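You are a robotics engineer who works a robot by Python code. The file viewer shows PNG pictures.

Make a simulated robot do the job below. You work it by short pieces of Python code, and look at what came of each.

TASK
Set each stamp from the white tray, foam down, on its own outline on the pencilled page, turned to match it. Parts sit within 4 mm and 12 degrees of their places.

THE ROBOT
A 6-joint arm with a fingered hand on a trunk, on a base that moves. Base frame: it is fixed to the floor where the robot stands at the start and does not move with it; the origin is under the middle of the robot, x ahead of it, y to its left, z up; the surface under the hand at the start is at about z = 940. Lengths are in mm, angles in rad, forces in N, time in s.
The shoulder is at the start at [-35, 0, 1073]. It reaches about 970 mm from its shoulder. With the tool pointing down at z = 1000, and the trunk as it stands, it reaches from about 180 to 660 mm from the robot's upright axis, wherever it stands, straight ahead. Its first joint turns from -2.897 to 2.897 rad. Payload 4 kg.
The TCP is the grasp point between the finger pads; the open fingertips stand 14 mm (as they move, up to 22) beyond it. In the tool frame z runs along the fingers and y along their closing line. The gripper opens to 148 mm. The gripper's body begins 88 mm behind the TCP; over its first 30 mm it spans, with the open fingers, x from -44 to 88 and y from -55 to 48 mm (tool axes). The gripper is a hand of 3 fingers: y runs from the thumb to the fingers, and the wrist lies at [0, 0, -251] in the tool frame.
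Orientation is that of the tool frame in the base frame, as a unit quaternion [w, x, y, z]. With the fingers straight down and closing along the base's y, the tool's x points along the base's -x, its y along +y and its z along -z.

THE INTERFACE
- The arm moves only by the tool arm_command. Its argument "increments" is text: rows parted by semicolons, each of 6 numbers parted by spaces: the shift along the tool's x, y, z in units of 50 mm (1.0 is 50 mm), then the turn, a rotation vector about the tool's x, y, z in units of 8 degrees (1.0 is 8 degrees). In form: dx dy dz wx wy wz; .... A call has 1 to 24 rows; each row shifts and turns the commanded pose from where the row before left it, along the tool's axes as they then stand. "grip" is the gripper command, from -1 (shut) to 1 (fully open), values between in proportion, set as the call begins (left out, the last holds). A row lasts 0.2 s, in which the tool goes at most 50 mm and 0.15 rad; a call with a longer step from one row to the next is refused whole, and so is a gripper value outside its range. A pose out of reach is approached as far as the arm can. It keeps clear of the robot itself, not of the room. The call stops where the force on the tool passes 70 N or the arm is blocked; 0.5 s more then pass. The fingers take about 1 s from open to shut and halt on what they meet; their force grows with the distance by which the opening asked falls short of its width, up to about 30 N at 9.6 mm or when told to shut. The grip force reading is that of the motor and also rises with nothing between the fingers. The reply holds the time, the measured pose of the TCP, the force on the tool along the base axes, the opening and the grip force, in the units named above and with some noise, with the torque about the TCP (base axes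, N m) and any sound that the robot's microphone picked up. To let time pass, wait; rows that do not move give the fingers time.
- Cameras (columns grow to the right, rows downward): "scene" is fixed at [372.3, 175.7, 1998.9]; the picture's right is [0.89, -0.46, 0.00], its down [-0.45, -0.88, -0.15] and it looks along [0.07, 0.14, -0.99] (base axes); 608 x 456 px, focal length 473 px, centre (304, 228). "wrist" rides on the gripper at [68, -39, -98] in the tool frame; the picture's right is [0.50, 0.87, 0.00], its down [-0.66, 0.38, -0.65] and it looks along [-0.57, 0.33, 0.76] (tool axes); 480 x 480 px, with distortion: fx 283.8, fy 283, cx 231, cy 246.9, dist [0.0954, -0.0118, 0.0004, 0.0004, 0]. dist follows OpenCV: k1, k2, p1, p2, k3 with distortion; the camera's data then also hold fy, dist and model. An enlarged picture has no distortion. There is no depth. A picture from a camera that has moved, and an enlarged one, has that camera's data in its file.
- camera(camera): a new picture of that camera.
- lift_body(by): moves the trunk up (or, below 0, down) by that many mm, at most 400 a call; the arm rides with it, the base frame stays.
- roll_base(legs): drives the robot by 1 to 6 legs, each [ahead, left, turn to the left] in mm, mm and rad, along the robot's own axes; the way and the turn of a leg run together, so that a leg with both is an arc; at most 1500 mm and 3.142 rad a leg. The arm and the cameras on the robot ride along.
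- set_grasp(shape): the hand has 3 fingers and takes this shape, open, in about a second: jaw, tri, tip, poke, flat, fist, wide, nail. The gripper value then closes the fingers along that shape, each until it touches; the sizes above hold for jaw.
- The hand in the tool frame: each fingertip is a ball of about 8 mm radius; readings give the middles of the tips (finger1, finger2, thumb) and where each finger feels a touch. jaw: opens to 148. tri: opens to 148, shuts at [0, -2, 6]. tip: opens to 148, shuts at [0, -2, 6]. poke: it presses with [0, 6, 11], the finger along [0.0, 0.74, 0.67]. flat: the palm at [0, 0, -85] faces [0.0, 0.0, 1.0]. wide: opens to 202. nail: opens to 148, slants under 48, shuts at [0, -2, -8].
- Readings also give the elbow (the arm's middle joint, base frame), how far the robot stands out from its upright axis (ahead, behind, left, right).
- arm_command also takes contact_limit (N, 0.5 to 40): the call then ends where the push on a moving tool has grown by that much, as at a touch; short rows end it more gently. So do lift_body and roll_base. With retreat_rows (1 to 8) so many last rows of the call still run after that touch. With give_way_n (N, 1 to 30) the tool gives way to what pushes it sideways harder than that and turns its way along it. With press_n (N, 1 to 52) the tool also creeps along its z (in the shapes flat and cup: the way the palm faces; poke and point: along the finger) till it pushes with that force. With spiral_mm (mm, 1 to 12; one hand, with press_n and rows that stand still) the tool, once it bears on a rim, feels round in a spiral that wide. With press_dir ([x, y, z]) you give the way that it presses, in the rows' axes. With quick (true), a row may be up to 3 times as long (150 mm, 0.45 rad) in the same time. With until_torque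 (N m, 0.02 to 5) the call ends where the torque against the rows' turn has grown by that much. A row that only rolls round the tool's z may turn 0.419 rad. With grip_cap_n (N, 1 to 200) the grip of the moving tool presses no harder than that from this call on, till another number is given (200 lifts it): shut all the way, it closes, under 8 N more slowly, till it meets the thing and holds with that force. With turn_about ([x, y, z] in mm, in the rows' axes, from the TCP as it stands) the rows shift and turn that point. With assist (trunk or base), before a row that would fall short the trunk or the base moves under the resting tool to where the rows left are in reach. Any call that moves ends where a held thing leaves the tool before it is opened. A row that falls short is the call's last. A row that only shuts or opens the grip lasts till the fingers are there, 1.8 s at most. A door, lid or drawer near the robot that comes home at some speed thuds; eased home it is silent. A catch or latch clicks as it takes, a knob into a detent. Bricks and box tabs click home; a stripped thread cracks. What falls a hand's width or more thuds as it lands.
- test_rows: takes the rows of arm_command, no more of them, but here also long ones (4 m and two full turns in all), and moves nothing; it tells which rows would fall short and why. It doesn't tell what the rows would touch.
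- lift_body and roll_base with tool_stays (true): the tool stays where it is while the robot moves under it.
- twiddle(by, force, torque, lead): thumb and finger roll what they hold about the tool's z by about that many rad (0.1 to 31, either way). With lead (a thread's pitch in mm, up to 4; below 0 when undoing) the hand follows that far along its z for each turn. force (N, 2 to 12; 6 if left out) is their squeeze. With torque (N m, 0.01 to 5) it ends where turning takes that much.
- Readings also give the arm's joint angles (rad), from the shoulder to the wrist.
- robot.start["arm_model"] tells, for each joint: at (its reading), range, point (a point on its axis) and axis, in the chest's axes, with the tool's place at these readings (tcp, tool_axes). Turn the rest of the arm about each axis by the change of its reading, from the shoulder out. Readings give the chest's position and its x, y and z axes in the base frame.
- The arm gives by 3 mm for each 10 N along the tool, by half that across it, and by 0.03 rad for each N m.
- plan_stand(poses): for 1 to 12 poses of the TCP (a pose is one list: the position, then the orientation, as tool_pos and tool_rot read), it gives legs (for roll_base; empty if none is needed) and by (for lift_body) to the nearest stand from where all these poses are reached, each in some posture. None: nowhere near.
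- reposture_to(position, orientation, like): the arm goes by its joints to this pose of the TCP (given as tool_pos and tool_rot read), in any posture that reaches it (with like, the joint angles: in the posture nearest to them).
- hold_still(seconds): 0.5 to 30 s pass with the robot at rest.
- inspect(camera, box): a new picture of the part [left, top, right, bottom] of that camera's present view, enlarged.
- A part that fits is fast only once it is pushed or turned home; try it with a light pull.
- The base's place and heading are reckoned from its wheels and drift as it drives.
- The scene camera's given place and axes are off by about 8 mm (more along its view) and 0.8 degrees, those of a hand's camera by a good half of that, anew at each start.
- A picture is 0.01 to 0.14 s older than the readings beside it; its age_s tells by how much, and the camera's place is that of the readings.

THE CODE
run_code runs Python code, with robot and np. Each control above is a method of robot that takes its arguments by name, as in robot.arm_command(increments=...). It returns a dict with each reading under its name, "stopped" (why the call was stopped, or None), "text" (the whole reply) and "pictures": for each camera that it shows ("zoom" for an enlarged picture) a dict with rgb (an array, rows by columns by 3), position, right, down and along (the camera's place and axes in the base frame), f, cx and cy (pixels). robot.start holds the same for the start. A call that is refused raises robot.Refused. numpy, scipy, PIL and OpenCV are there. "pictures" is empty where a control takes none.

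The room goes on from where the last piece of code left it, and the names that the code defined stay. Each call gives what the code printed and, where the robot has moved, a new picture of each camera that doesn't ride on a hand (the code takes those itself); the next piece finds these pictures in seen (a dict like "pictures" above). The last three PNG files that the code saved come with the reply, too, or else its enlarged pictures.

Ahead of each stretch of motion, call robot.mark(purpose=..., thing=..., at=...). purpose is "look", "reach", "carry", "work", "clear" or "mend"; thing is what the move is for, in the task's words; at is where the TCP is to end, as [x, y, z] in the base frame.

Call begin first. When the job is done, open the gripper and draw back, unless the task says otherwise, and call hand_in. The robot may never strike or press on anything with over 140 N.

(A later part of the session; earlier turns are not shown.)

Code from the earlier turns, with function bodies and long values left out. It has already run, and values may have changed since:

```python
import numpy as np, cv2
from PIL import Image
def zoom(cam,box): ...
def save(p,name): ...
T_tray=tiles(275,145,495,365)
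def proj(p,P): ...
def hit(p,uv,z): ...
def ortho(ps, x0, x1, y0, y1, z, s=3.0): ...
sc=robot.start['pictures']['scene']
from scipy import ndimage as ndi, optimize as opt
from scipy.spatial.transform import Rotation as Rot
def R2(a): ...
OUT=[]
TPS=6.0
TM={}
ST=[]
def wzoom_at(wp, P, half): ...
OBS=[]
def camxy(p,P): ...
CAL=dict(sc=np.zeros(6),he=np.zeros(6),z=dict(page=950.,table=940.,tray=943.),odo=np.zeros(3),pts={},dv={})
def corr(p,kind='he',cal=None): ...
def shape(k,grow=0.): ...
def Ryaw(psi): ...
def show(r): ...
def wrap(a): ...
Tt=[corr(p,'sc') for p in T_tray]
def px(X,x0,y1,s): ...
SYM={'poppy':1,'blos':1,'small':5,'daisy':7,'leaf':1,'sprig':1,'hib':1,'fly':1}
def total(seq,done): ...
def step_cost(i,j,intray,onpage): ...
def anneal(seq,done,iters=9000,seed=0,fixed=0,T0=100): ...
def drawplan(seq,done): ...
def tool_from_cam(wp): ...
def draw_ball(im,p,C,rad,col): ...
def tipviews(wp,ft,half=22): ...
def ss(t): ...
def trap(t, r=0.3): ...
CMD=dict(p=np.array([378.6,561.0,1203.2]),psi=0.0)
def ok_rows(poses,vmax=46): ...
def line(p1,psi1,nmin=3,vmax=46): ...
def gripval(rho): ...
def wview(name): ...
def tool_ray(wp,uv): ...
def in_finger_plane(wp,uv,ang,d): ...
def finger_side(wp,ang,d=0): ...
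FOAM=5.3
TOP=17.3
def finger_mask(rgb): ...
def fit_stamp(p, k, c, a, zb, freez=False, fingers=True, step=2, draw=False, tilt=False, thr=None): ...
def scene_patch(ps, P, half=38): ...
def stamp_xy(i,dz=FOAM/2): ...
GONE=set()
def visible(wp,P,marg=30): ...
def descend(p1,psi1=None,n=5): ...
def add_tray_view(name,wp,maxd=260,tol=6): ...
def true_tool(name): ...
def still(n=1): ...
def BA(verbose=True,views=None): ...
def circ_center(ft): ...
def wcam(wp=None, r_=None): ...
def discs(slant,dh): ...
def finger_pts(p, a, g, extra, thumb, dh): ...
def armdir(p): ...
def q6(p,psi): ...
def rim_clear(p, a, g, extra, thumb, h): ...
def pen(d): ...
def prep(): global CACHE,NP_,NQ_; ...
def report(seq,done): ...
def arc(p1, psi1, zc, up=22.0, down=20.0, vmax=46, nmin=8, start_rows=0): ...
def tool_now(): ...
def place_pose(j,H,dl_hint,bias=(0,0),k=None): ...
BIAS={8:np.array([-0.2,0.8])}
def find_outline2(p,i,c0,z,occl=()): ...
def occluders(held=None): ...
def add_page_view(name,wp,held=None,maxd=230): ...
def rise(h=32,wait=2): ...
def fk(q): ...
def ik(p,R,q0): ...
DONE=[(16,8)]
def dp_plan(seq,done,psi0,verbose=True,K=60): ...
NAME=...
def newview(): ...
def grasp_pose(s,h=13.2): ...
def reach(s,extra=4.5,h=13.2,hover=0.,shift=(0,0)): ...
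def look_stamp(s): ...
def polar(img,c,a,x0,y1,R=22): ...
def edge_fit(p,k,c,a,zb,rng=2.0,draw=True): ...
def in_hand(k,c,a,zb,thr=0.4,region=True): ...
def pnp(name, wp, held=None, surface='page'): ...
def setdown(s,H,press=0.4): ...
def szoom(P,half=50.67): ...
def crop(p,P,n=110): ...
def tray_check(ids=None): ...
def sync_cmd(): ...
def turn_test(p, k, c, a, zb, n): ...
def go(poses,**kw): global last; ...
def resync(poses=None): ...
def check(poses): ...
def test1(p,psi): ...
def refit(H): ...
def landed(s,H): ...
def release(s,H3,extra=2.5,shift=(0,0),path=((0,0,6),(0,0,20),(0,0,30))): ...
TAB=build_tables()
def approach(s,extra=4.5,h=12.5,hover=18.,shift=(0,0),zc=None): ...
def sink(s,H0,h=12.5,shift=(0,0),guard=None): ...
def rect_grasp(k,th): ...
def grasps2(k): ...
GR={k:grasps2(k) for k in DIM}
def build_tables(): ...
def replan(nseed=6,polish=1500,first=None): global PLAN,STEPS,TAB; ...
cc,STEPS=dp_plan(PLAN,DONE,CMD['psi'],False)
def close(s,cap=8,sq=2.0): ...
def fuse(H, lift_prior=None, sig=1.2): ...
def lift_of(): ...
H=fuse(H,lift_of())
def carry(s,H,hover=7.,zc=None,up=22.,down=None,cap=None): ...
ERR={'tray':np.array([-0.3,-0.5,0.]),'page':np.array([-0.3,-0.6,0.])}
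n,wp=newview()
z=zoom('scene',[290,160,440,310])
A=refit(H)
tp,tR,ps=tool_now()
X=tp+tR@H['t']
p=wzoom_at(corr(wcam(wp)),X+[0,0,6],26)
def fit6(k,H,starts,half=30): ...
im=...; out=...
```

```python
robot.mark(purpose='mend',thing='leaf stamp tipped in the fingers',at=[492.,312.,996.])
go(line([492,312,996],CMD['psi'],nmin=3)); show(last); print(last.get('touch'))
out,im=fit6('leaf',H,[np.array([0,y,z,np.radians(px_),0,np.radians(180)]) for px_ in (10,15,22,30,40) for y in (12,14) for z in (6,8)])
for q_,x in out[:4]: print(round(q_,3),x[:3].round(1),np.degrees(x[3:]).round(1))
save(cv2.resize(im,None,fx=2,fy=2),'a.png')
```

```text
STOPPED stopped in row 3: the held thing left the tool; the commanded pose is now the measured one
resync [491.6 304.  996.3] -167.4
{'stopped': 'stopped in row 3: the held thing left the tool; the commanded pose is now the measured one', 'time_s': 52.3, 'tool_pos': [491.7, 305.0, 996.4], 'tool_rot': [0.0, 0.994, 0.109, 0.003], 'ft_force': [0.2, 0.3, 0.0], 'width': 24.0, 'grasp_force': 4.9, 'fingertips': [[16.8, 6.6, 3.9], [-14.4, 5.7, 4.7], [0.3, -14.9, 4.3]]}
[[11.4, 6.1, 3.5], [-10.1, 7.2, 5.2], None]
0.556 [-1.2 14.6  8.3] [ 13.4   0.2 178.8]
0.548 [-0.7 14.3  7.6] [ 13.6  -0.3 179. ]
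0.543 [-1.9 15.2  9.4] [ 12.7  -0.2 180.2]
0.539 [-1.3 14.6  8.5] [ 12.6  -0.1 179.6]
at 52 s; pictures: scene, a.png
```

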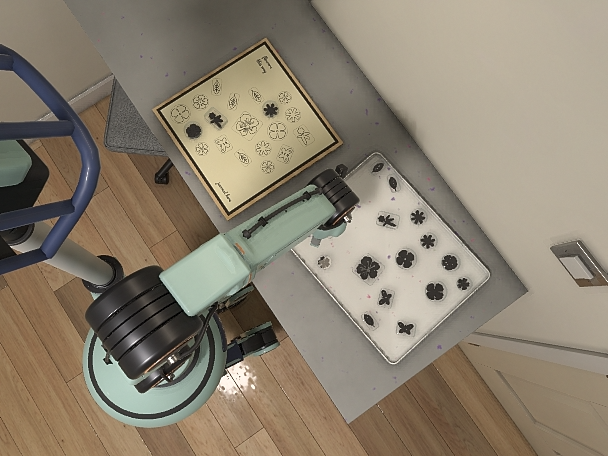

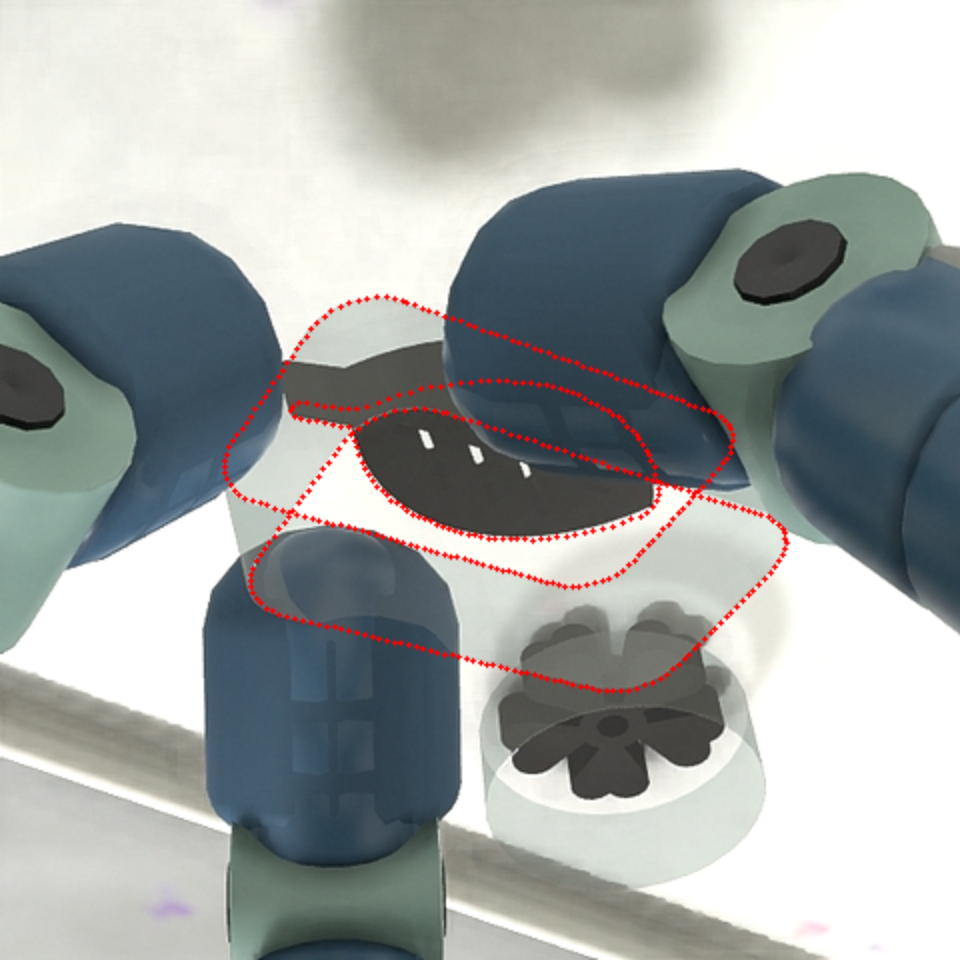

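```python
p0=CMD['p'].copy(); tgt=np.array([492.,305.,CAL['z']['tray']+16.3])
robot.mark(purpose='mend',thing='leaf stamp tipped in the fingers',at=[float(v) for v in tgt])
go([(p0+(tgt-p0)*u,CMD['psi']) for u in (0.45,0.88,1.0)]); show(last); print(last.get('touch'))
out,im=fit6('leaf',H,[np.array([0,y,z,np.radians(px_),0,np.radians(180)]) for px_ in (0,5,13) for y in (12,14) for z in (5,7)])
for q_,x in out[:3]: print(round(q_,3),x[:3].round(1),np.degrees(x[3:]).round(1))
save(im,'a.png')
```

```text
{'stopped': None, 'time_s': 53.5, 'tool_pos': [491.8, 306.6, 961.2], 'tool_rot': [0.001, 0.994, 0.109, 0.003], 'ft_force': [0.0, 0.5, -0.6], 'width': 23.8, 'grasp_force': 5.3, 'fingertips': [[16.3, 7.5, 3.4], [-13.5, 6.5, 3.7], [0.3, -14.9, 4.3]]}
[[10.7, 8.8, 4.5], [-11.3, 6.8, 3.6], None]
0.578 [-0.3 14.9  5.4] [  0.2  -0.6 178.7]
0.573 [-0.6 15.1  5.8] [ -0.9  -0.4 180.4]
0.567 [-1.5 15.8  7.2] [ -1.5   0.5 180.9]
at 53 s; pictures: scene, a.png
```

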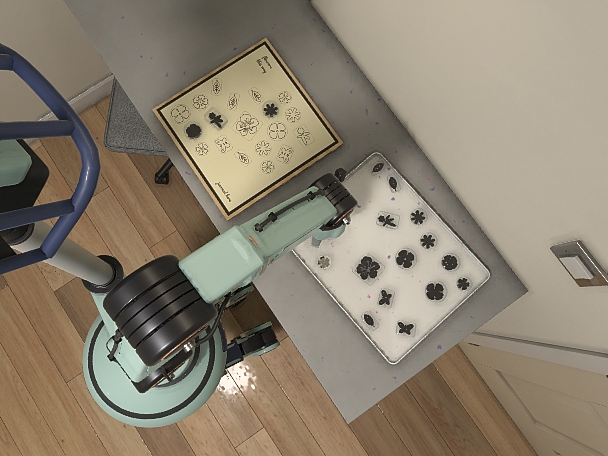

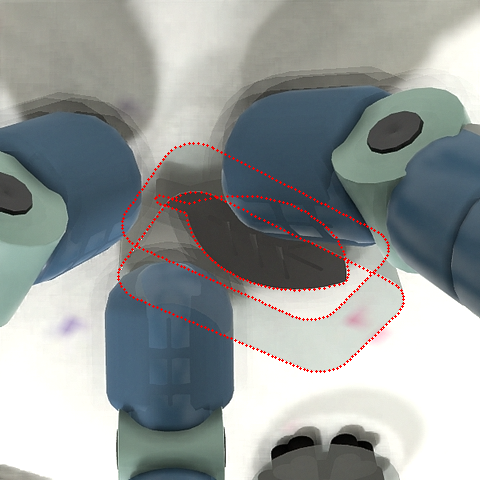

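```python
tp,tR,ps=tool_now(); X=tp+tR@np.array([-0.3,14.9,16.7]); an=ps+np.radians(179.5)
def set_stamp(i,c,a):
    # move the stamp's map entry (kept as a ray of the scene camera)
    st=ST[i]; st['ray']=camxy(corr(sc,'sc'),np.r_[c,CAL['z']['tray']+FOAM/2]); st['a']+=wrap(a-st['ang']); st['p']=np.array(c); st['ang']=a
    OBS[:]=OBS
set_stamp(2,X[:2],an); print(X,np.degrees(an))
s=dict(STEPS[0]); s['th']=1; s['psi']=wrap(an+s['g'][0]+2*np.pi/3-1.5*np.pi); s['dl']=wrap(OUT[4]['ang']-an); print(np.degrees([s['psi'],s['dl']]))
tgt=grasp_pose(s,12.5); p0=CMD['p'].copy(); a0=CMD['psi']; top=tgt+[0,0,17]
poses=[(p0,a0),(p0,a0),(p0+[0,0,8],a0),(p0+[0,0,18],a0),(top,a0)]+[(top,a0+(s['psi']-a0)*u) for u in (0.11,0.305,0.5,0.695,0.89,1.0)]
print(check(poses)); robot.mark(purpose='mend',thing='leaf stamp',at=[float(v) for v in tgt])
go(poses,grip=gripval(25.5)); show(last); print(np.array(last['tool_pos'])-CMD['p'])
H0=look_stamp(s); save(H0['im'],'a.png')
```

```text
[494.83923856 291.96681588 944.53797877] 12.015432867127211
[-47.98456713  -4.34768095]
every row is in reach
{'stopped': None, 'time_s': 56.9, 'tool_pos': [494.0, 300.1, 980.1], 'tool_rot': [0.0, 0.405, 0.914, 0.002], 'ft_force': [0.3, 0.4, 0.1], 'width': 35.1, 'grasp_force': 0.1, 'fingertips': [[22.1, 13.3, 5.6], [-21.8, 13.1, 6.1], [-0.2, -26.6, 6.0]]}
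[0.58450268 1.44386848 0.23838675]
stamp minus map [ 1.19 -0.92] -0.3 in tool [-8.13 -4.71 35.71] q 0.77
at 57 s; pictures: scene, a.png
```

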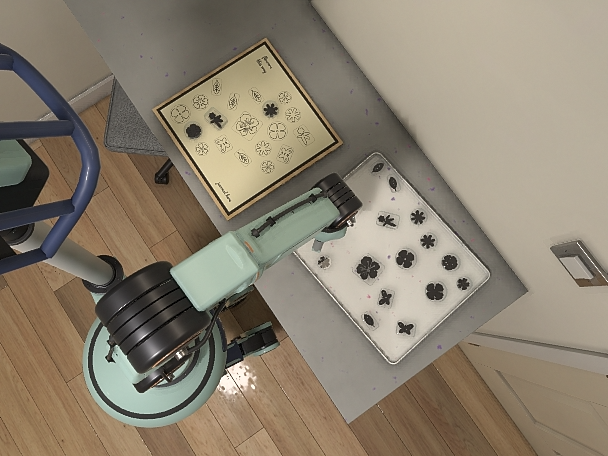

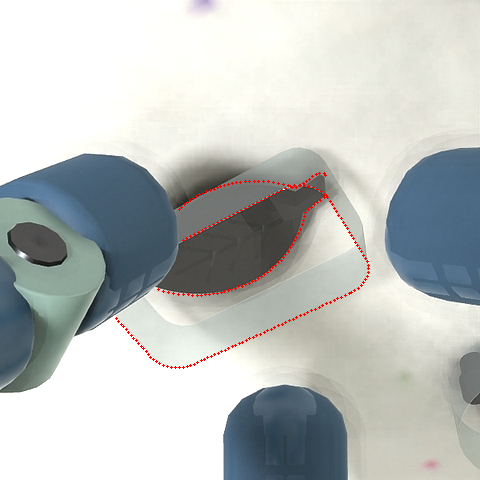

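```python
set_stamp(2,ST[2]['p']+[0.9,-0.7],H0['ang'])
def sink(s,H0,h=12.5,shift=(0,0),guard=None,gain=0.35):
    st=ST[s['i']]; tp,tR,ps=tool_now(); d=H0['X'][:2]-st['p']
    if H0['q']<0.55 or np.linalg.norm(d)>3: d=np.zeros(2)
    err=tp-np.r_[d*0.8,0]-CMD['p']; want=grasp_pose(s,h)+np.r_[shift,0]; tgt=want-gain*err-(1-gain)*ERR['tray']
    go(descend(tgt,s['psi'],3),**({'contact_limit':guard} if guard else {})); tp,tR,ps=tool_now(); e=tp-want
    print('hover err',err.round(1),'at grasp: err',e.round(1),'read-cmd',(tp-CMD['p']).round(1),'h',(h+e[2]).round(1),'F',last['ft_force'],last.get('touch')); return e
e=sink(s,H0); assert last['stopped'] is None and np.linalg.norm(e[:2])<3.5 and -2.2<e[2]<1.8
H=close(s); save(H['im'],'a.png')
```

```text
hover err [0.3 1.6 0.2] at grasp: err [-0.   1.5 -1. ] read-cmd [-0.1  1.8 -0.9] h 11.5 F [0.3, -0.4, 0.1] None
closed: asked w 19.7 width 26.2 force 5.4 F [0.5, 0.2, 0.1] tips [[16.8, 8.6, 4.1], [-16.1, 9.3, 6.5], [0.5, -19.6, 5.1]] touch [[11.0, 6.6, 5.1], [-13.5, 5.8, 6.2], [-3.3, -14.6, 4.8]]
stamp minus map [ 1.26 -0.16] 0.4 in tool [-8.12 -3.72 17.63] q 0.84
at 59 s; pictures: scene, a.png
```

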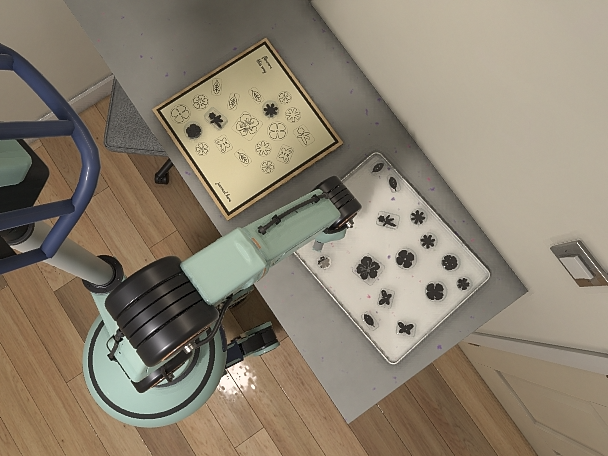

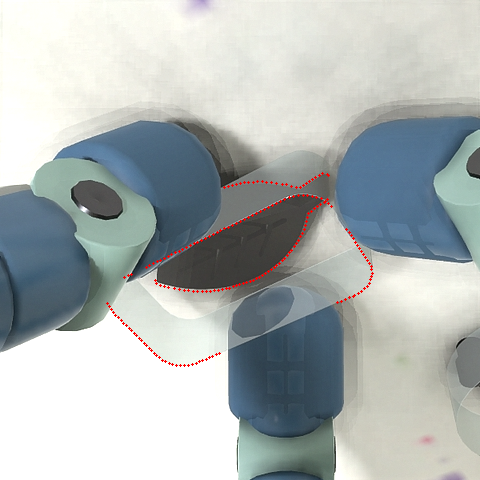

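```python
H=fuse(H,lift_of())
H2=carry(s,H); save(H2['im'],'a.png')
```

```text
fused [-7.11 -3.85 16.48] dz -1.14 res [1.3 1.5 0.9]
carry rows 15 read-cmd [ 0.9  0.3 -2. ] F [0.1, -0.3, -1.2] width 25.7 5.9 slip [-0.52 -1.1   0.  ] -1.7 q 0.73
   tips [[16.8, 8.6, 4.1], [-16.6, 9.7, 5.6], [0.5, -19.6, 5.1]] touch [[10.6, 5.1, 5.1], [-14.3, 3.6, 5.7], [-3.1, -15.2, 4.9]]
   fused [-7.29 -4.97 16.15] dz -0.34 res [0.6 0.5 0.4]
at 63 s; pictures: scene, a.png
```

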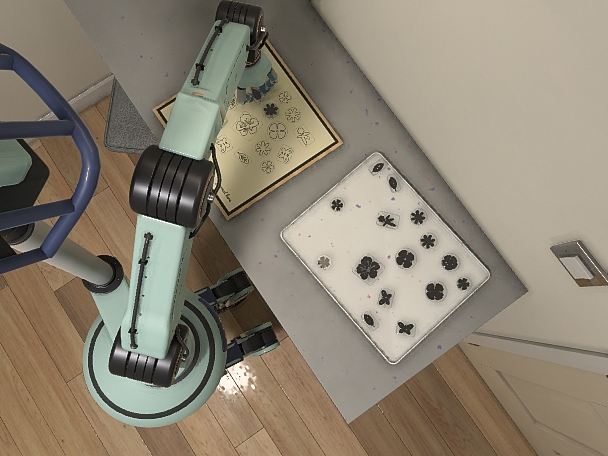

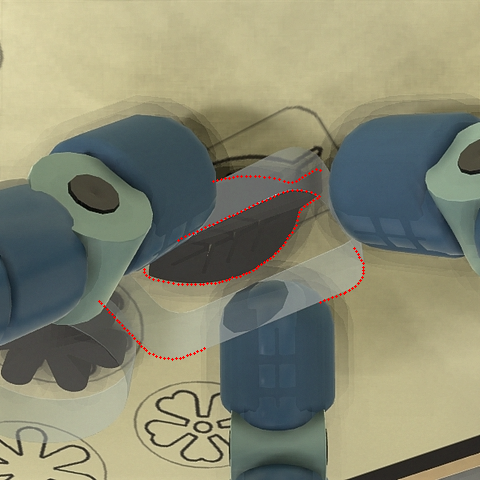

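```python
def setdown(s,H,press=0.4,gain=0.7):
    j=s['j']; n,wp=newview(); tt,ps=pnp(n,wp,H); pt,psi=place_pose(j,H,0,BIAS.get(j,(0,0))); err=tt-CMD['p']
    tgt=pt-gain*err-(1-gain)*ERR['page']-[0,0,press]; a1=CMD['psi']+psi-ps; print('hover err',err.round(1),'final move',(tgt-CMD['p']).round(1),np.degrees(psi-ps).round(1)); assert np.linalg.norm((tgt-CMD['p'])[:2])<6
    go(descend(tgt,a1,3),contact_limit=9)
    return landed(s,H)
_apv=add_page_view
def add_page_view(name,wp,held=None,maxd=230):
    import io,contextlib
    with contextlib.redirect_stdout(io.StringIO()): got=_apv(name,wp,held,maxd)
    g=[t for t in got if t[2]>0.85]; print('   outlines seen',len(g),np.mean([t[1] for t in g],axis=0).round(1) if g else ''); return got
H3=setdown(s,H2); ims=[H3['im']]
if np.linalg.norm(H3['off'])<2 and H3['h']<1.0 and abs(H3['da'])<5: H4=release(s,H3,extra=4.5); ims.append(H4['im'])
save(np.hstack(ims),'a.png')
```

```text
outlines seen 4 [-0.3  1.1]
hover err [ 0.4 -0.1 -1. ] final move [ 0.   0.4 -7.1] 1.7
   outlines seen 4 [-0.4 -0.1]
landed F [-0.4, 0.4, 2.2] foam height -0.0 offset [0.15 0.38] by hand [0.11 0.54] angle 0.7 q 0.77
   outlines seen 4 [-0.4  0.4]
released: offset [ 0.15 -0.22] angle 1.3 q 0.69 tips [24.2 24.8 23.8]
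at 65 s; pictures: scene, a.png
```

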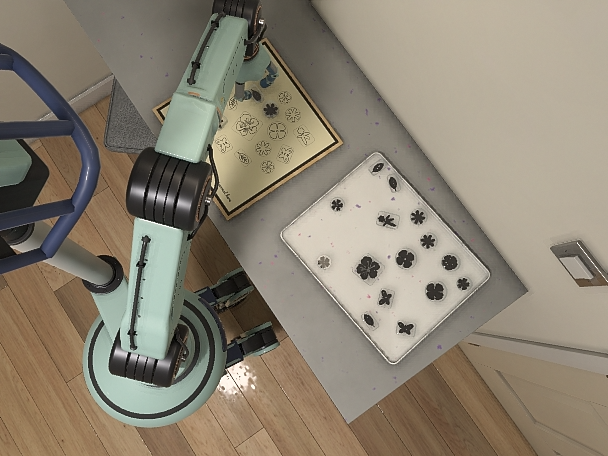

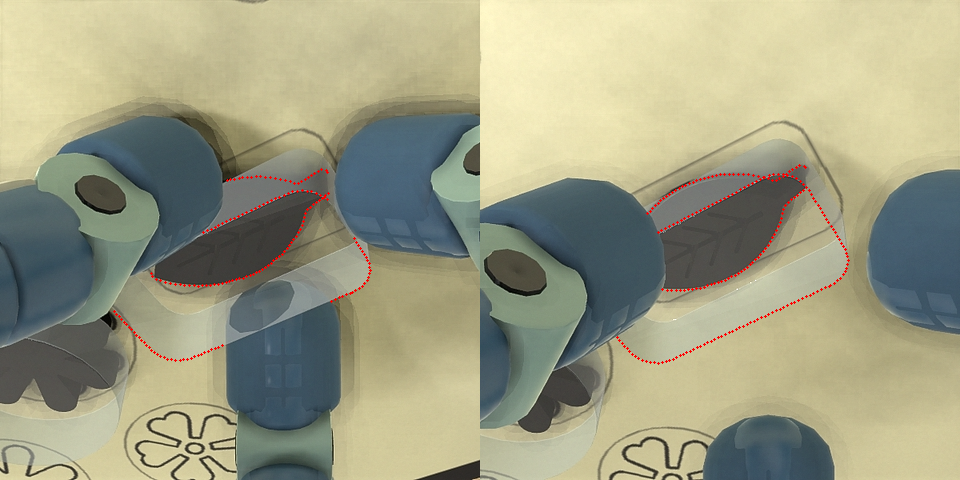

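```python
_bt=build_tables
def build_tables():
    T=_bt()
    for (i,j),t in T.items():
        k=ST[i]['kind']
        if k in('leaf','sprig','fly'):
            for b,(g,dl,th,psi) in enumerate(t['opts']):
                d=g[0]+th*2*np.pi/3; ax=np.pi/2 if k!='fly' else 0.
                if abs(np.cos(d-ax))>0.9: t['base'][b]+=500
    return T
replan()
```

```text
1 2 leaf th 140 thumb 2 reachturn -30 psi -81 turn 161 tray 2.0 rim -1.5 page 10.9 cost 97.3
0 14 leaf th 205 thumb 0 reachturn -47 psi 33 turn -84 tray 99.0 rim 1.6 page 36.9 cost 14.1
18 15 daisy th 18 thumb 1 reachturn 14 psi -37 turn 31 tray 5.0 rim 19.6 page 6.2 cost 0.8
12 1 blos th 87 thumb 1 reachturn -26 psi -32 turn -31 tray 7.4 rim 13.3 page 5.5 cost 1.6
3 3 leaf th 200 thumb 1 reachturn -60 psi -123 turn 133 tray 3.7 rim -2.3 page 5.3 cost 97.3
15 10 small th 39 thumb 1 reachturn -56 psi -45 turn 47 tray 21.7 rim 6.4 page 9.1 cost 0.8
9 0 poppy th 84 thumb 1 reachturn -38 psi -37 turn -29 tray 31.4 rim 80.1 page 5.8 cost 1.4
13 18 small th 105 thumb 1 reachturn -54 psi -120 turn 0 tray 99.0 rim 7.1 page 3.9 cost 1.8
10 13 poppy th 75 thumb 2 reachturn -54 psi -174 turn 184 tray 34.0 rim 27.1 page 5.6 cost 34.6
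8 9 hib th 30 thumb 2 reachturn 14 psi 24 turn 4 tray 6.0 rim 47.0 page 4.2 cost 2.4
14 7 small th 3 thumb 1 reachturn -66 psi -38 turn 35 tray 99.0 rim 4.7 page 6.2 cost 0.8
17 12 daisy th 30 thumb 2 reachturn -75 psi -78 turn -26 tray 11.9 rim 11.4 page -0.3 cost 42.1
5 16 sprig th 150 thumb 0 reachturn 32 psi -72 turn -41 tray 99.0 rim 64.5 page 3.5 cost 3.4
6 11 fly th 10 thumb 1 reachturn 20 psi -93 turn 48 tray 19.3 rim 47.2 page 5.3 cost 12.6
7 17 fly th 5 thumb 2 reachturn -17 psi -62 turn -101 tray 99.0 rim 11.1 page 2.0 cost 15.8
332.4737930453319
at 65 s; pictures: none, as the robot has not moved
```

```python
def options(i,j,done,n=4,extra_gone=()):
    intray=np.ones(19,bool);onpage=np.zeros(19,bool)
    for a,b in done: intray[a]=False;onpage[b]=True
    for a in extra_gone: intray[a]=False
    c,dp,dq=step_cost(i,j,intray,onpage); out=[]
    for b in np.argsort(c)[:n]:
        g,dl,th,psi=TAB[i,j]['opts'][b]; print(i,j,'b',b,'th',round(np.degrees(g[0])),'thumb',th,'psi',round(np.degrees(psi)),'turn',round(np.degrees(dl)),'tray %.1f rim %.1f page %.1f cost %.1f'%(dp[b],TAB[i,j]['RP'][b],dq[b],c[b]))
        out.append(dict(i=i,j=j,g=g,dl=dl,th=th,psi=psi))
    return out
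for i in (1,0,3):
    for j in (2,3,14): options(i,j,DONE,3,(1,) if i==0 else ())
print('leaf 0 first'); options(0,14,DONE,3)
def footprint(i,g,th,extra,h=13.8,x0=None,shift=(0,0)):
    st=ST[i]; x0,y1=st['p'][0]-50,st['p'][1]+50; im=ortho(Tt,x0,x0+100,y1-100,y1,CAL['z']['tray']+8,6)
    for t in ST: cv2.polylines(im,[px(shape(t['kind'])@R2(t['ang']).T+t['p'],x0,y1,6)],True,(255,0,0),1)
    for dh,col in ((TOP-h,(0,0,255)),(8-h,(0,170,0))):
        X,Rr=finger_pts(st['p']+shift,st['ang'],g,extra,th,dh)
        for c,r_ in zip(px(X,x0,y1,6),Rr): cv2.circle(im,(int(c[0]),int(c[1])),int(r_*6),col,1)
    return im
Tt=[corr(p,'sc') for p in T_tray]
gl={round(np.degrees(g[0])):g for g,pn in GR['leaf']}
save(np.hstack([footprint(1,gl[150],0,3.8),footprint(3,gl[90],1,3.8),footprint(3,gl[150],1,3.8)]),'a.png')
```

```text
1 2 b 11 th 140 thumb 2 psi -81 turn 161 tray 2.0 rim -1.5 page 10.9 cost 97.3
1 2 b 14 th 145 thumb 2 psi -76 turn 161 tray -1.0 rim 1.1 page 10.3 cost 99.9
1 2 b 39 th 140 thumb 0 psi 39 turn -199 tray 2.0 rim -1.5 page 10.9 cost 130.8
1 3 b 14 th 145 thumb 2 psi -76 turn 152 tray -1.0 rim 1.1 page -0.6 cost 131.4
1 3 b 25 th 200 thumb 1 psi -141 turn 152 tray 13.0 rim -3.5 page 12.3 cost 137.4
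1 3 b 28 th 205 thumb 1 psi -136 turn 152 tray 14.8 rim -4.2 page 15.5 cost 154.0
1 14 b 9 th 140 thumb 0 psi 39 turn -155 tray 2.0 rim -1.5 page 67.8 cost 108.8
1 14 b 12 th 145 thumb 0 psi 44 turn -155 tray -1.0 rim 1.3 page 69.7 cost 109.5
1 14 b 55 th 200 thumb 1 psi -141 turn 205 tray 13.0 rim -3.5 page 37.1 cost 172.9
0 2 b 27 th 205 thumb 0 psi 33 turn -128 tray 99.0 rim 1.6 page 39.9 cost 19.4
0 2 b 1 th 90 thumb 1 psi 38 turn -128 tray 99.0 rim 1.2 page 39.3 cost 20.0
0 2 b 24 th 200 thumb 0 psi 28 turn -128 tray 99.0 rim 2.1 page 40.6 cost 25.9
0 3 b 27 th 205 thumb 0 psi 33 turn -137 tray 99.0 rim 1.6 page 15.5 cost 20.7
0 3 b 1 th 90 thumb 1 psi 38 turn -137 tray 99.0 rim 1.2 page 17.7 cost 21.3
0 3 b 24 th 200 thumb 0 psi 28 turn -137 tray 99.0 rim 2.1 page 12.3 cost 27.2
0 14 b 27 th 205 thumb 0 psi 33 turn -84 tray 99.0 rim 1.6 page 36.9 cost 14.1
0 14 b 1 th 90 thumb 1 psi 38 turn -84 tray 99.0 rim 1.2 page 37.0 cost 14.8
0 14 b 24 th 200 thumb 0 psi 28 turn -84 tray 99.0 rim 2.1 page 37.1 cost 20.6
3 2 b 25 th 200 thumb 1 psi -123 turn 142 tray 3.7 rim -2.3 page 42.2 cost 98.2
3 2 b 28 th 205 thumb 1 psi -118 turn 142 tray 2.4 rim -2.8 page 42.5 cost 105.7
3 2 b 2 th 90 thumb 2 psi -113 turn 142 tray 1.2 rim -3.2 page 42.2 cost 126.7
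3 3 b 25 th 200 thumb 1 psi -123 turn 133 tray 3.7 rim -2.3 page 12.3 cost 97.1
3 3 b 28 th 205 thumb 1 psi -118 turn 133 tray 2.4 rim -2.8 page 15.5 cost 104.7
3 3 b 2 th 90 thumb 2 psi -113 turn 133 tray 1.2 rim -3.2 page 15.0 cost 125.7
3 14 b 55 th 200 thumb 1 psi -123 turn 187 tray 3.7 rim -2.3 page 37.1 cost 126.8
3 14 b 58 th 205 thumb 1 psi -118 turn 187 tray 2.4 rim -2.8 page 36.9 cost 134.4
3 14 b 54 th 200 thumb 0 psi -243 turn 187 tray 7.0 rim -3.2 page 37.1 cost 154.5
leaf 0 first
0 14 b 7 th 100 thumb 1 psi 48 turn -84 tray -2.3 rim 0.4 page 38.5 cost 145.7
0 14 b 24 th 200 thumb 0 psi 28 turn -84 tray -3.1 rim 2.1 page 37.1 cost 165.0
0 14 b 4 th 95 thumb 1 psi 43 turn -84 tray -3.1 rim 0.7 page 37.6 cost 168.2
at 65 s; pictures: a.png
```

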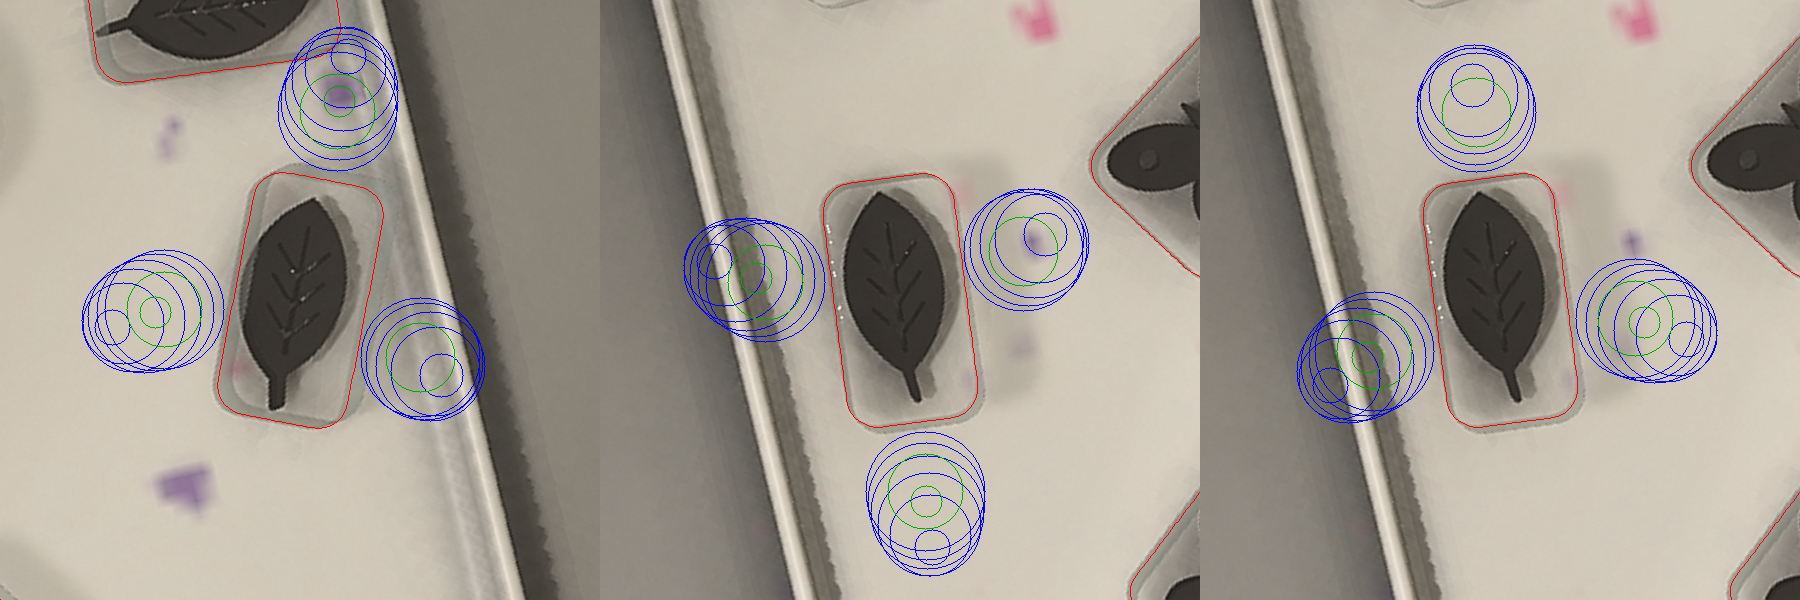

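```python
def mkstep(i,j,g,th,turn_hint,psi_hint):
    st=ST[i]; psi=st['ang']+g[0]+th*2*np.pi/3-1.5*np.pi; psi+=np.round((np.radians(psi_hint)-psi)/(2*np.pi))*2*np.pi
    per=2*np.pi/SYM[st['kind']]; dl=OUT[j]['ang']-st['ang']; dl+=np.round((np.radians(turn_hint)-dl)/per)*per
    print('step',i,j,'psi',np.degrees(psi).round(),'turn',np.degrees(dl).round(),'q6',q6(st['p'],psi).round(2),q6(OUT[j]['p'],psi+dl).round(2)); return dict(i=i,j=j,g=g,th=th,psi=psi,dl=dl)
s=mkstep(1,2,gl[145],2,161,-76)
H0=approach(s,extra=4.2,h=16.8,hover=14); 
e=sink(s,H0,h=16.8,guard=4,gain=0.5); H1=look_stamp(s); print('planned in tool',(Ryaw(s['psi']).T@np.r_[-R2(ST[1]['ang'])@s['g'][1],0]).round(1))
save(np.hstack([H0['im'],H1['im']]),'a.png')
```

```text
step 1 2 psi -76.0 turn 161.0 q6 -0.09 -2.06
reach rows 13 read-cmd [-0.7  1.  -0.6] yaw -0.0 tips [24.2 24.8 23.8]
stamp minus map [-0.99  0.38] 0.2 in tool [-6.95 -4.5  36.21] q 0.71
hover err [ 0.1  0.7 -0.6] at grasp: err [ 1.   1.1 -1. ] read-cmd [ 0.9  1.2 -1.2] h 15.8 F [-0.5, -0.7, -0.1] None
stamp minus map [0.07 0.42] 0.1 in tool [-6.38 -4.73 21.81] q 0.76
planned in tool [-5.8 -3.7  0. ]
at 69 s; pictures: scene, a.png
```

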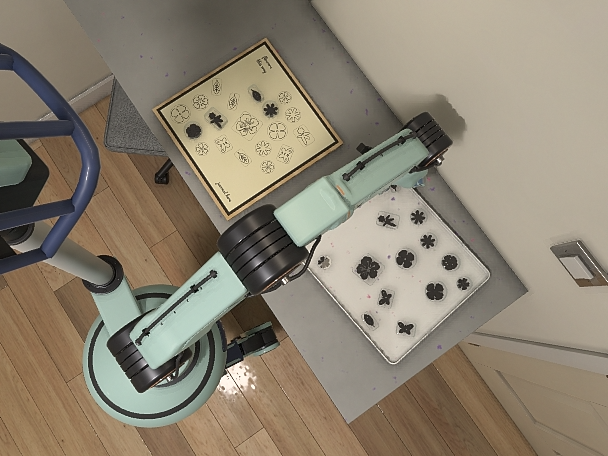

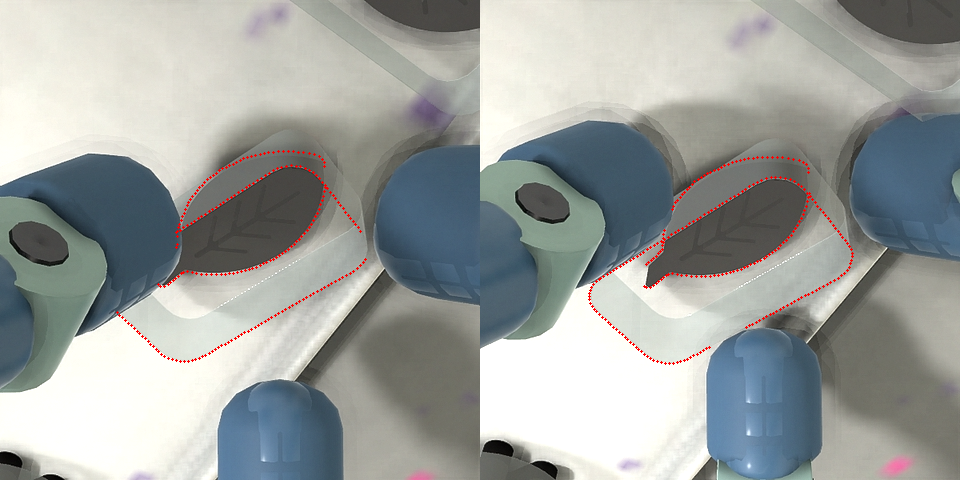

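```python
def close_sink(s,H1,h=13.2,cap=8,sq=2.0,inward=(0,0)):
    tp,tR,ps=tool_now(); st=ST[s['i']]; want=np.r_[H1['X'][:2]+R2(H1['ang'])@s['g'][1]+inward,CAL['z']['tray']+h+6]; d=want-tp; d[:2]=np.clip(d[:2],-2.5,2.5); print('close move',d.round(1))
    tgt=CMD['p']+d; go([(tgt,CMD['psi'])]*4,grip=gripval(s['g'][2]-sq),grip_cap_n=cap)
    print('closed: t',last['time_s'],'h',round(last['tool_pos'][2]-6-CAL['z']['tray'],1),'width',last['width'],'force',last['grasp_force'],'F',last['ft_force'],'tips',last['fingertips'],'touch',last.get('touch'))
    return look_stamp(s)
H=close_sink(s,H1); save(H['im'],'a.png')
```

```text
close move [-0.9 -0.7 -2.6]
closed: t 70.7 h 13.4 width 26.4 force 6.2 F [-0.3, -0.3, -0.1] tips [[13.5, 8.3, 4.0], [-15.9, 9.9, 4.9], [0.0, -19.8, 5.0]] touch [[9.0, 4.6, 4.9], [-12.9, 5.7, 5.0], [-2.8, -14.9, 4.6]]
stamp minus map [-2.16 -2.63] -4.3 in tool [-8.28 -5.14 19.41] q 0.79
at 71 s; pictures: scene, a.png
```

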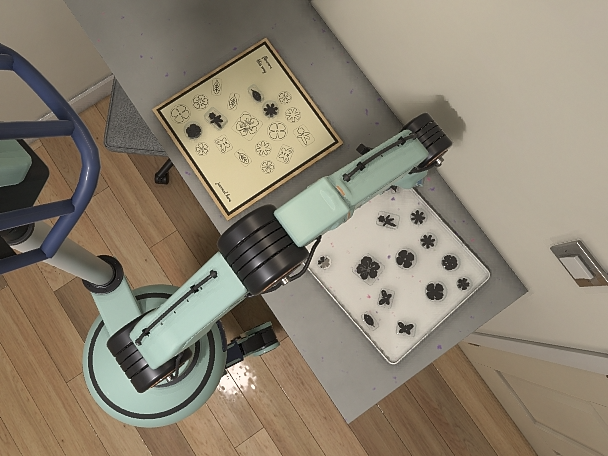

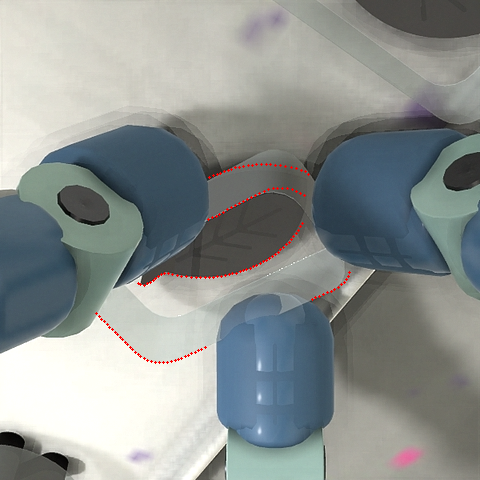

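```python
def arc_long(p1,psi1,zc):
    p0,a0=CMD['p'].copy(),CMD['psi']; p1=np.array(p1,float); n=24; t=np.arange(1,n+1)
    z=p0[2]+(zc-p0[2])*ss(t/3)+(p1[2]-zc)*ss((t-(n-4))/4); sx=trap((t-1.7)/(n-2.5-1.7),0.3)
    for r_ in (0.25,0.2,0.15,0.1,0.05):
        sa=trap((t-1.5)/(n-1.5),r_); poses=[(np.r_[p0[:2]+(p1[:2]-p0[:2])*u,zz],a0+(psi1-a0)*v) for u,v,zz in zip(sx,sa,z)]
        if ok_rows(poses): return poses
    raise Exception('too long')
def carry(s,H,hover=7.,zc=None,up=22.,down=None):
    j=s['j']; pt,psi=place_pose(j,H,s['dl'],BIAS.get(j,(0,0))); assert abs(q6(pt,psi))<2.9
    zc=zc or CAL['z']['page']+H['t'][2]+31
    try: poses=arc(pt+[0,0,hover]-ERR['page'],psi,zc,up=up,down=max(22-hover,4) if down is None else down)
    except Exception: poses=arc_long(pt+[0,0,21]-ERR['page'],psi,zc)
    t=check(poses); assert t.startswith('every'),t
    robot.mark(purpose='carry',thing=NAME[H['k']],at=[float(v) for v in pt])
    GONE.add(s['i']); go(poses); assert last['stopped'] is None
    tp,tR,ps=tool_now(); H2=refit(H)
    print('carry rows',len(poses),'read-cmd',(tp-CMD['p']).round(1),'F',last['ft_force'],'width',last['width'],last['grasp_force'],'slip',(H2['t']-H['t']).round(2),np.degrees(H2['a']-H['a']).round(1),'q',round(H2['q'],2))
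    print('   tips',last['fingertips'],'touch',last.get('touch'))
    return fuse(H2,0,1.0)
def setdown(s,H,press=0.4,gain=0.7):
    j=s['j']; n,wp=newview(); tt,ps=pnp(n,wp,H); pt,psi=place_pose(j,H,0,BIAS.get(j,(0,0))); err=tt-CMD['p']; far=tt[2]-pt[2]>14
    if far: gain=0.4
    tgt=pt-gain*err-(1-gain)*ERR['page']-[0,0,press]; a1=CMD['psi']+psi-ps; print('hover err',err.round(1),'final move',(tgt-CMD['p']).round(1),np.degrees(psi-ps).round(1)); assert np.linalg.norm((tgt-CMD['p'])[:2])<6
    go(descend(tgt,a1,4 if far else 3),contact_limit=9)
    return landed(s,H)
def finish(s,H,extra=3.5,tol=2.0,**kw):
    H2=carry(s,H); ims=[H2['im']]; save(H2['im'],'a.png'); assert np.linalg.norm(H2['t']-H['t'])<3.5 and abs(H2['a']-H['a'])<0.1 and H2['q']>0.5
    H3=setdown(s,H2); ims.append(H3['im']); globals().update(H2=H2,H3=H3)
    if np.linalg.norm(H3['off']-BIAS.get(s['j'],0))<tol and H3['h']<1.3 and abs(H3['da'])<5: H4=release(s,H3,extra=extra,**kw); ims.append(H4['im'])
    else: print('NOT RELEASED')
    save(np.hstack(ims),'a.png')
H=fuse(H,lift_of()); finish(s,H,extra=4.5)
```

```text
fused [-8.47 -5.08 19.5 ] dz 0.09 res [-0.4  1.6  1.2]
STOPPED stopped in row 13: the held thing left the tool; the commanded pose is now the measured one
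resync [ 554.9  512.7 1000.9] -3.4
Traceback (most recent call last):
  File "code86", line 33, in <module>
    H=fuse(H,lift_of()); finish(s,H,extra=4.5)
                         ~~~~~~^^^^^^^^^^^^^^^
  File "code86", line 28, in finish
    H2=carry(s,H); ims=[H2['im']]; save(H2['im'],'a.png'); assert np.linalg.norm(H2['t']-H['t'])<3.5 and abs(H2['a']-H['a'])<0.1 and H2['q']>0.5
  File "code86", line 16, in carry
    GONE.add(s['i']); go(poses); assert last['stopped'] is None
                                        ^^^^^^^^^^^^^^^^^^^^^^^
AssertionError
at 74 s; pictures: scene
```

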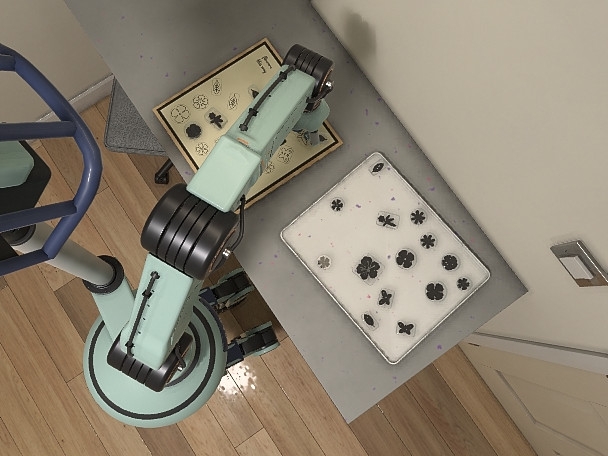

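```python
print(last['text']); n,wp=newview(); save(wp,'w.png')
save(zoom('scene',[260,100,361,176]),'b.png')
tp,tR,ps=tool_now(); X=tp+tR@H['t']; p=wzoom_at(corr(wcam(wp)),X+[0,0,0],45); save(np.clip(p['rgb']*1.3,0,255).astype(np.uint8),'a.png')
```

```text
time_s: 73.7
tool_pos: [555.7, 512.2, 1000.6]
tool_rot: [0.0, 0.028, 1.0, -0.001]
ft_force: [0.0, -0.7, 0.4]
ft_torque: [-0.02, 0.02, -0.03]
width: 19.3
grasp_force: 6.8
shape: jaw
fingertips: [[8.1, 4.8, 3.1], [-9.1, 4.9, 2.2], [0.4, -13.9, 4.4]]
joint angles: [-0.574, 0.4, 0.0, 1.492, -0.105, 1.11, -0.902]
elbow: [283.5, 327.9, 1369.7]
joints allow a turn about the tool's z of: [3.84, -2.094]
trunk travel left (down, up): [-225.0, 92.0]
robot x, y, heading: [114.1, 231.9, 0.003]
stands out: [497.0, 302.0, 352.0, 260.0]
chest position: [50.0, 231.3, 1077.9]
chest axes: [[0.9856, -0.0018, -0.1692], [0.002, 1.0, 0.0008], [0.1692, -0.0011, 0.9856]]
stopped in row 13: the held thing left the tool; the commanded pose is now the measured one
at 74 s; pictures: w.png, b.png, a.png
```

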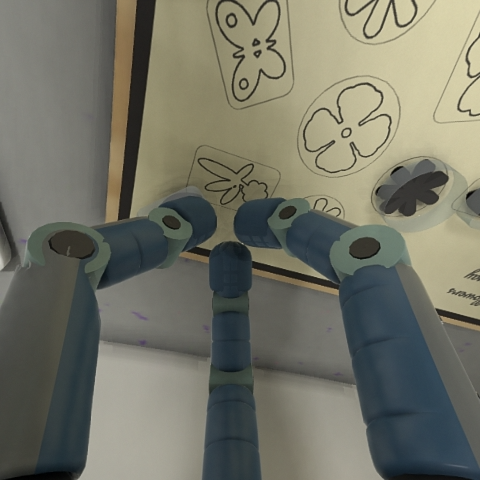

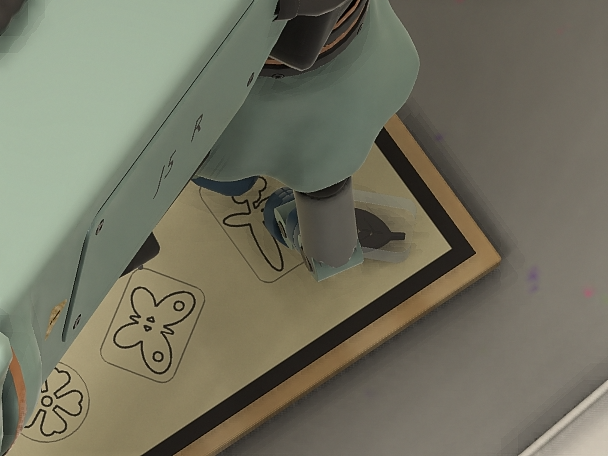

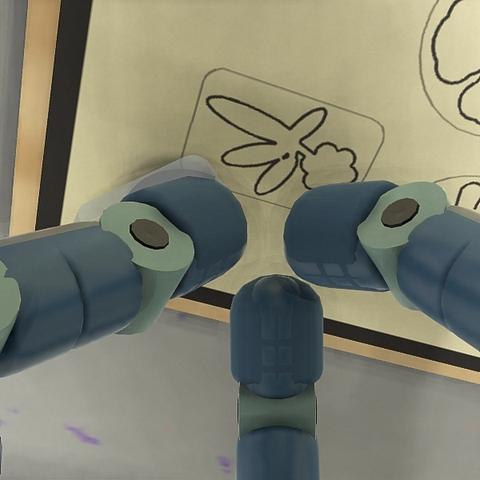

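```python
GONE.discard(1); zp=CAL['z']['page']
z=corr(zoom('scene',[260,100,361,176]),'sc'); a_=hit(z,[404,236],zp+3); b_=hit(z,[360,228],zp+3); print(a_,b_)
d=(a_-b_)[:2]; d/=np.linalg.norm(d); c0=a_[:2]-d*18.5; an=np.arctan2(d[1],d[0])-np.pi/2
pc=crop(szoom(np.r_[c0,zp]),np.r_[c0,zp],80)
best=max([edge_fit(pc,'leaf',c0,an+da,zp) for da in (-.1,0,.1)],key=lambda t:t[1]); x,sc_,im=best; print(x,np.degrees(x[2]),sc_)
save(np.hstack([cv2.resize(im,None,fx=4,fy=4),cv2.resize(np.clip(pc['rgb']*1.5,0,255).astype(np.uint8),None,fx=4,fy=4,interpolation=cv2.INTER_CUBIC)]),'b.png')
```

```text
[596.99053865 478.65358996 954.3562963 ] [583.50073649 489.20758493 954.3562963 ]
[581.42950065 488.5911418   -2.19300634] -125.65000758616027 0.5158382983728481
at 74 s; pictures: b.png
```

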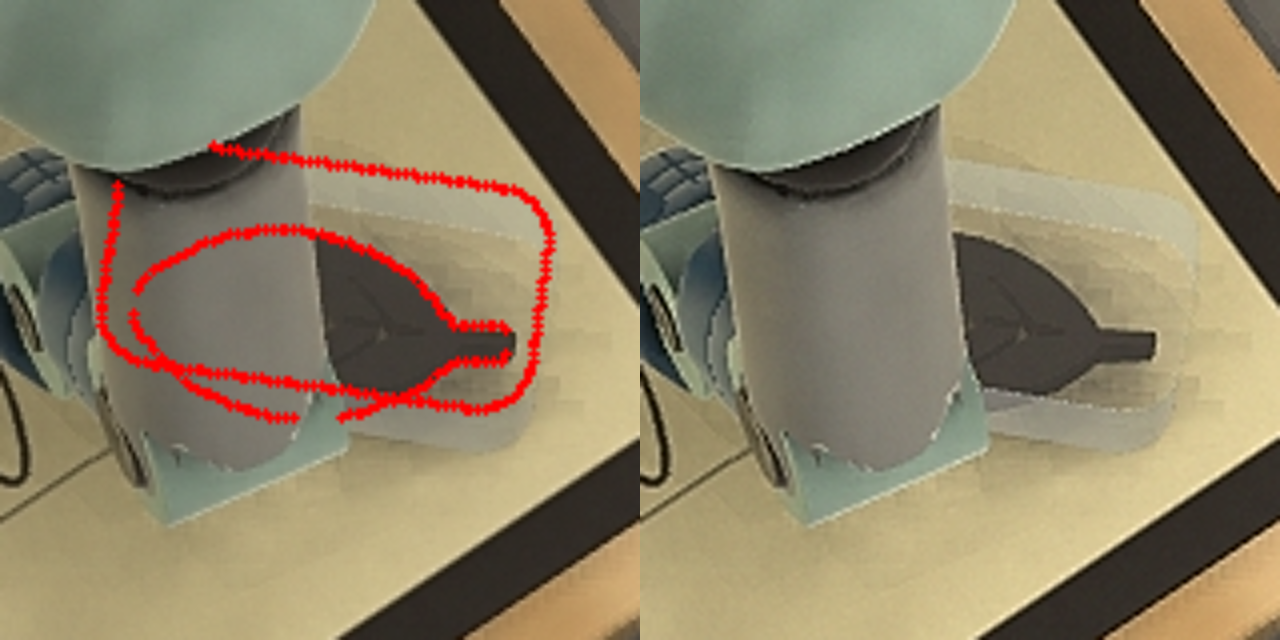

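```python
def zsurf(s): return CAL['z'][s.get('on','tray')]
def grasp_pose(s,h=11.8):
    st=ST[s['i']]; return np.r_[st['p']+R2(st['ang'])@s['g'][1],zsurf(s)+h+6]
def look_stamp(s):
    st=ST[s['i']]; Hh=in_hand(st['kind'],st['p'],st['ang'],zsurf(s)); Hh['k']=st['kind']
    if Hh['q']<0.62:
        B=in_hand(st['kind'],st['p'],st['ang'],zsurf(s),region=False)
        if B['q']>Hh['q']: Hh=B
    print('stamp minus map',(Hh['X'][:2]-st['p']).round(2),np.degrees(Hh['ang']-st['ang']).round(1),'in tool',Hh['t'].round(2),'q',round(Hh['q'],2)); return Hh
set_stamp(1,x[:2],x[2]); s=mkstep(1,2,gl[150],2,95,-6); s['on']='page'
tgt=grasp_pose(s,11.8); p0=CMD['p'].copy(); a0=CMD['psi']; t=np.arange(1,8)/7
poses=[(np.r_[p0[:2]+(tgt[:2]-p0[:2])*u,p0[2]+(tgt[2]-p0[2])*v],a0+(s['psi']-a0)*u) for u,v in zip(ss(t/0.5),ss((t-0.4)/0.6))]; print(check(poses))
robot.mark(purpose='mend',thing='leaf stamp that slipped onto the page',at=[float(v) for v in tgt])
go(poses,grip=gripval(s['g'][2]+7)); tp,tR,ps=tool_now(); print(tp-tgt,last['ft_force'],last.get('touch'),last['fingertips'])
H0=look_stamp(s); save(H0['im'],'a.png')
```

```text
step 1 2 psi -6.0 turn 95.0 q6 -0.97 -2.15
every row is in reach
[ 1.2279411   1.12277942 -1.5562963 ] [-0.7, -0.3, 0.1] None [[23.4, 14.4, 5.5], [-23.1, 13.2, 6.3], [0.2, -27.1, 6.0]]
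stamp minus map [2.1  0.89] -1.1 in tool [-6.8  -3.55 16.25] q 0.73
at 76 s; pictures: scene, a.png
```

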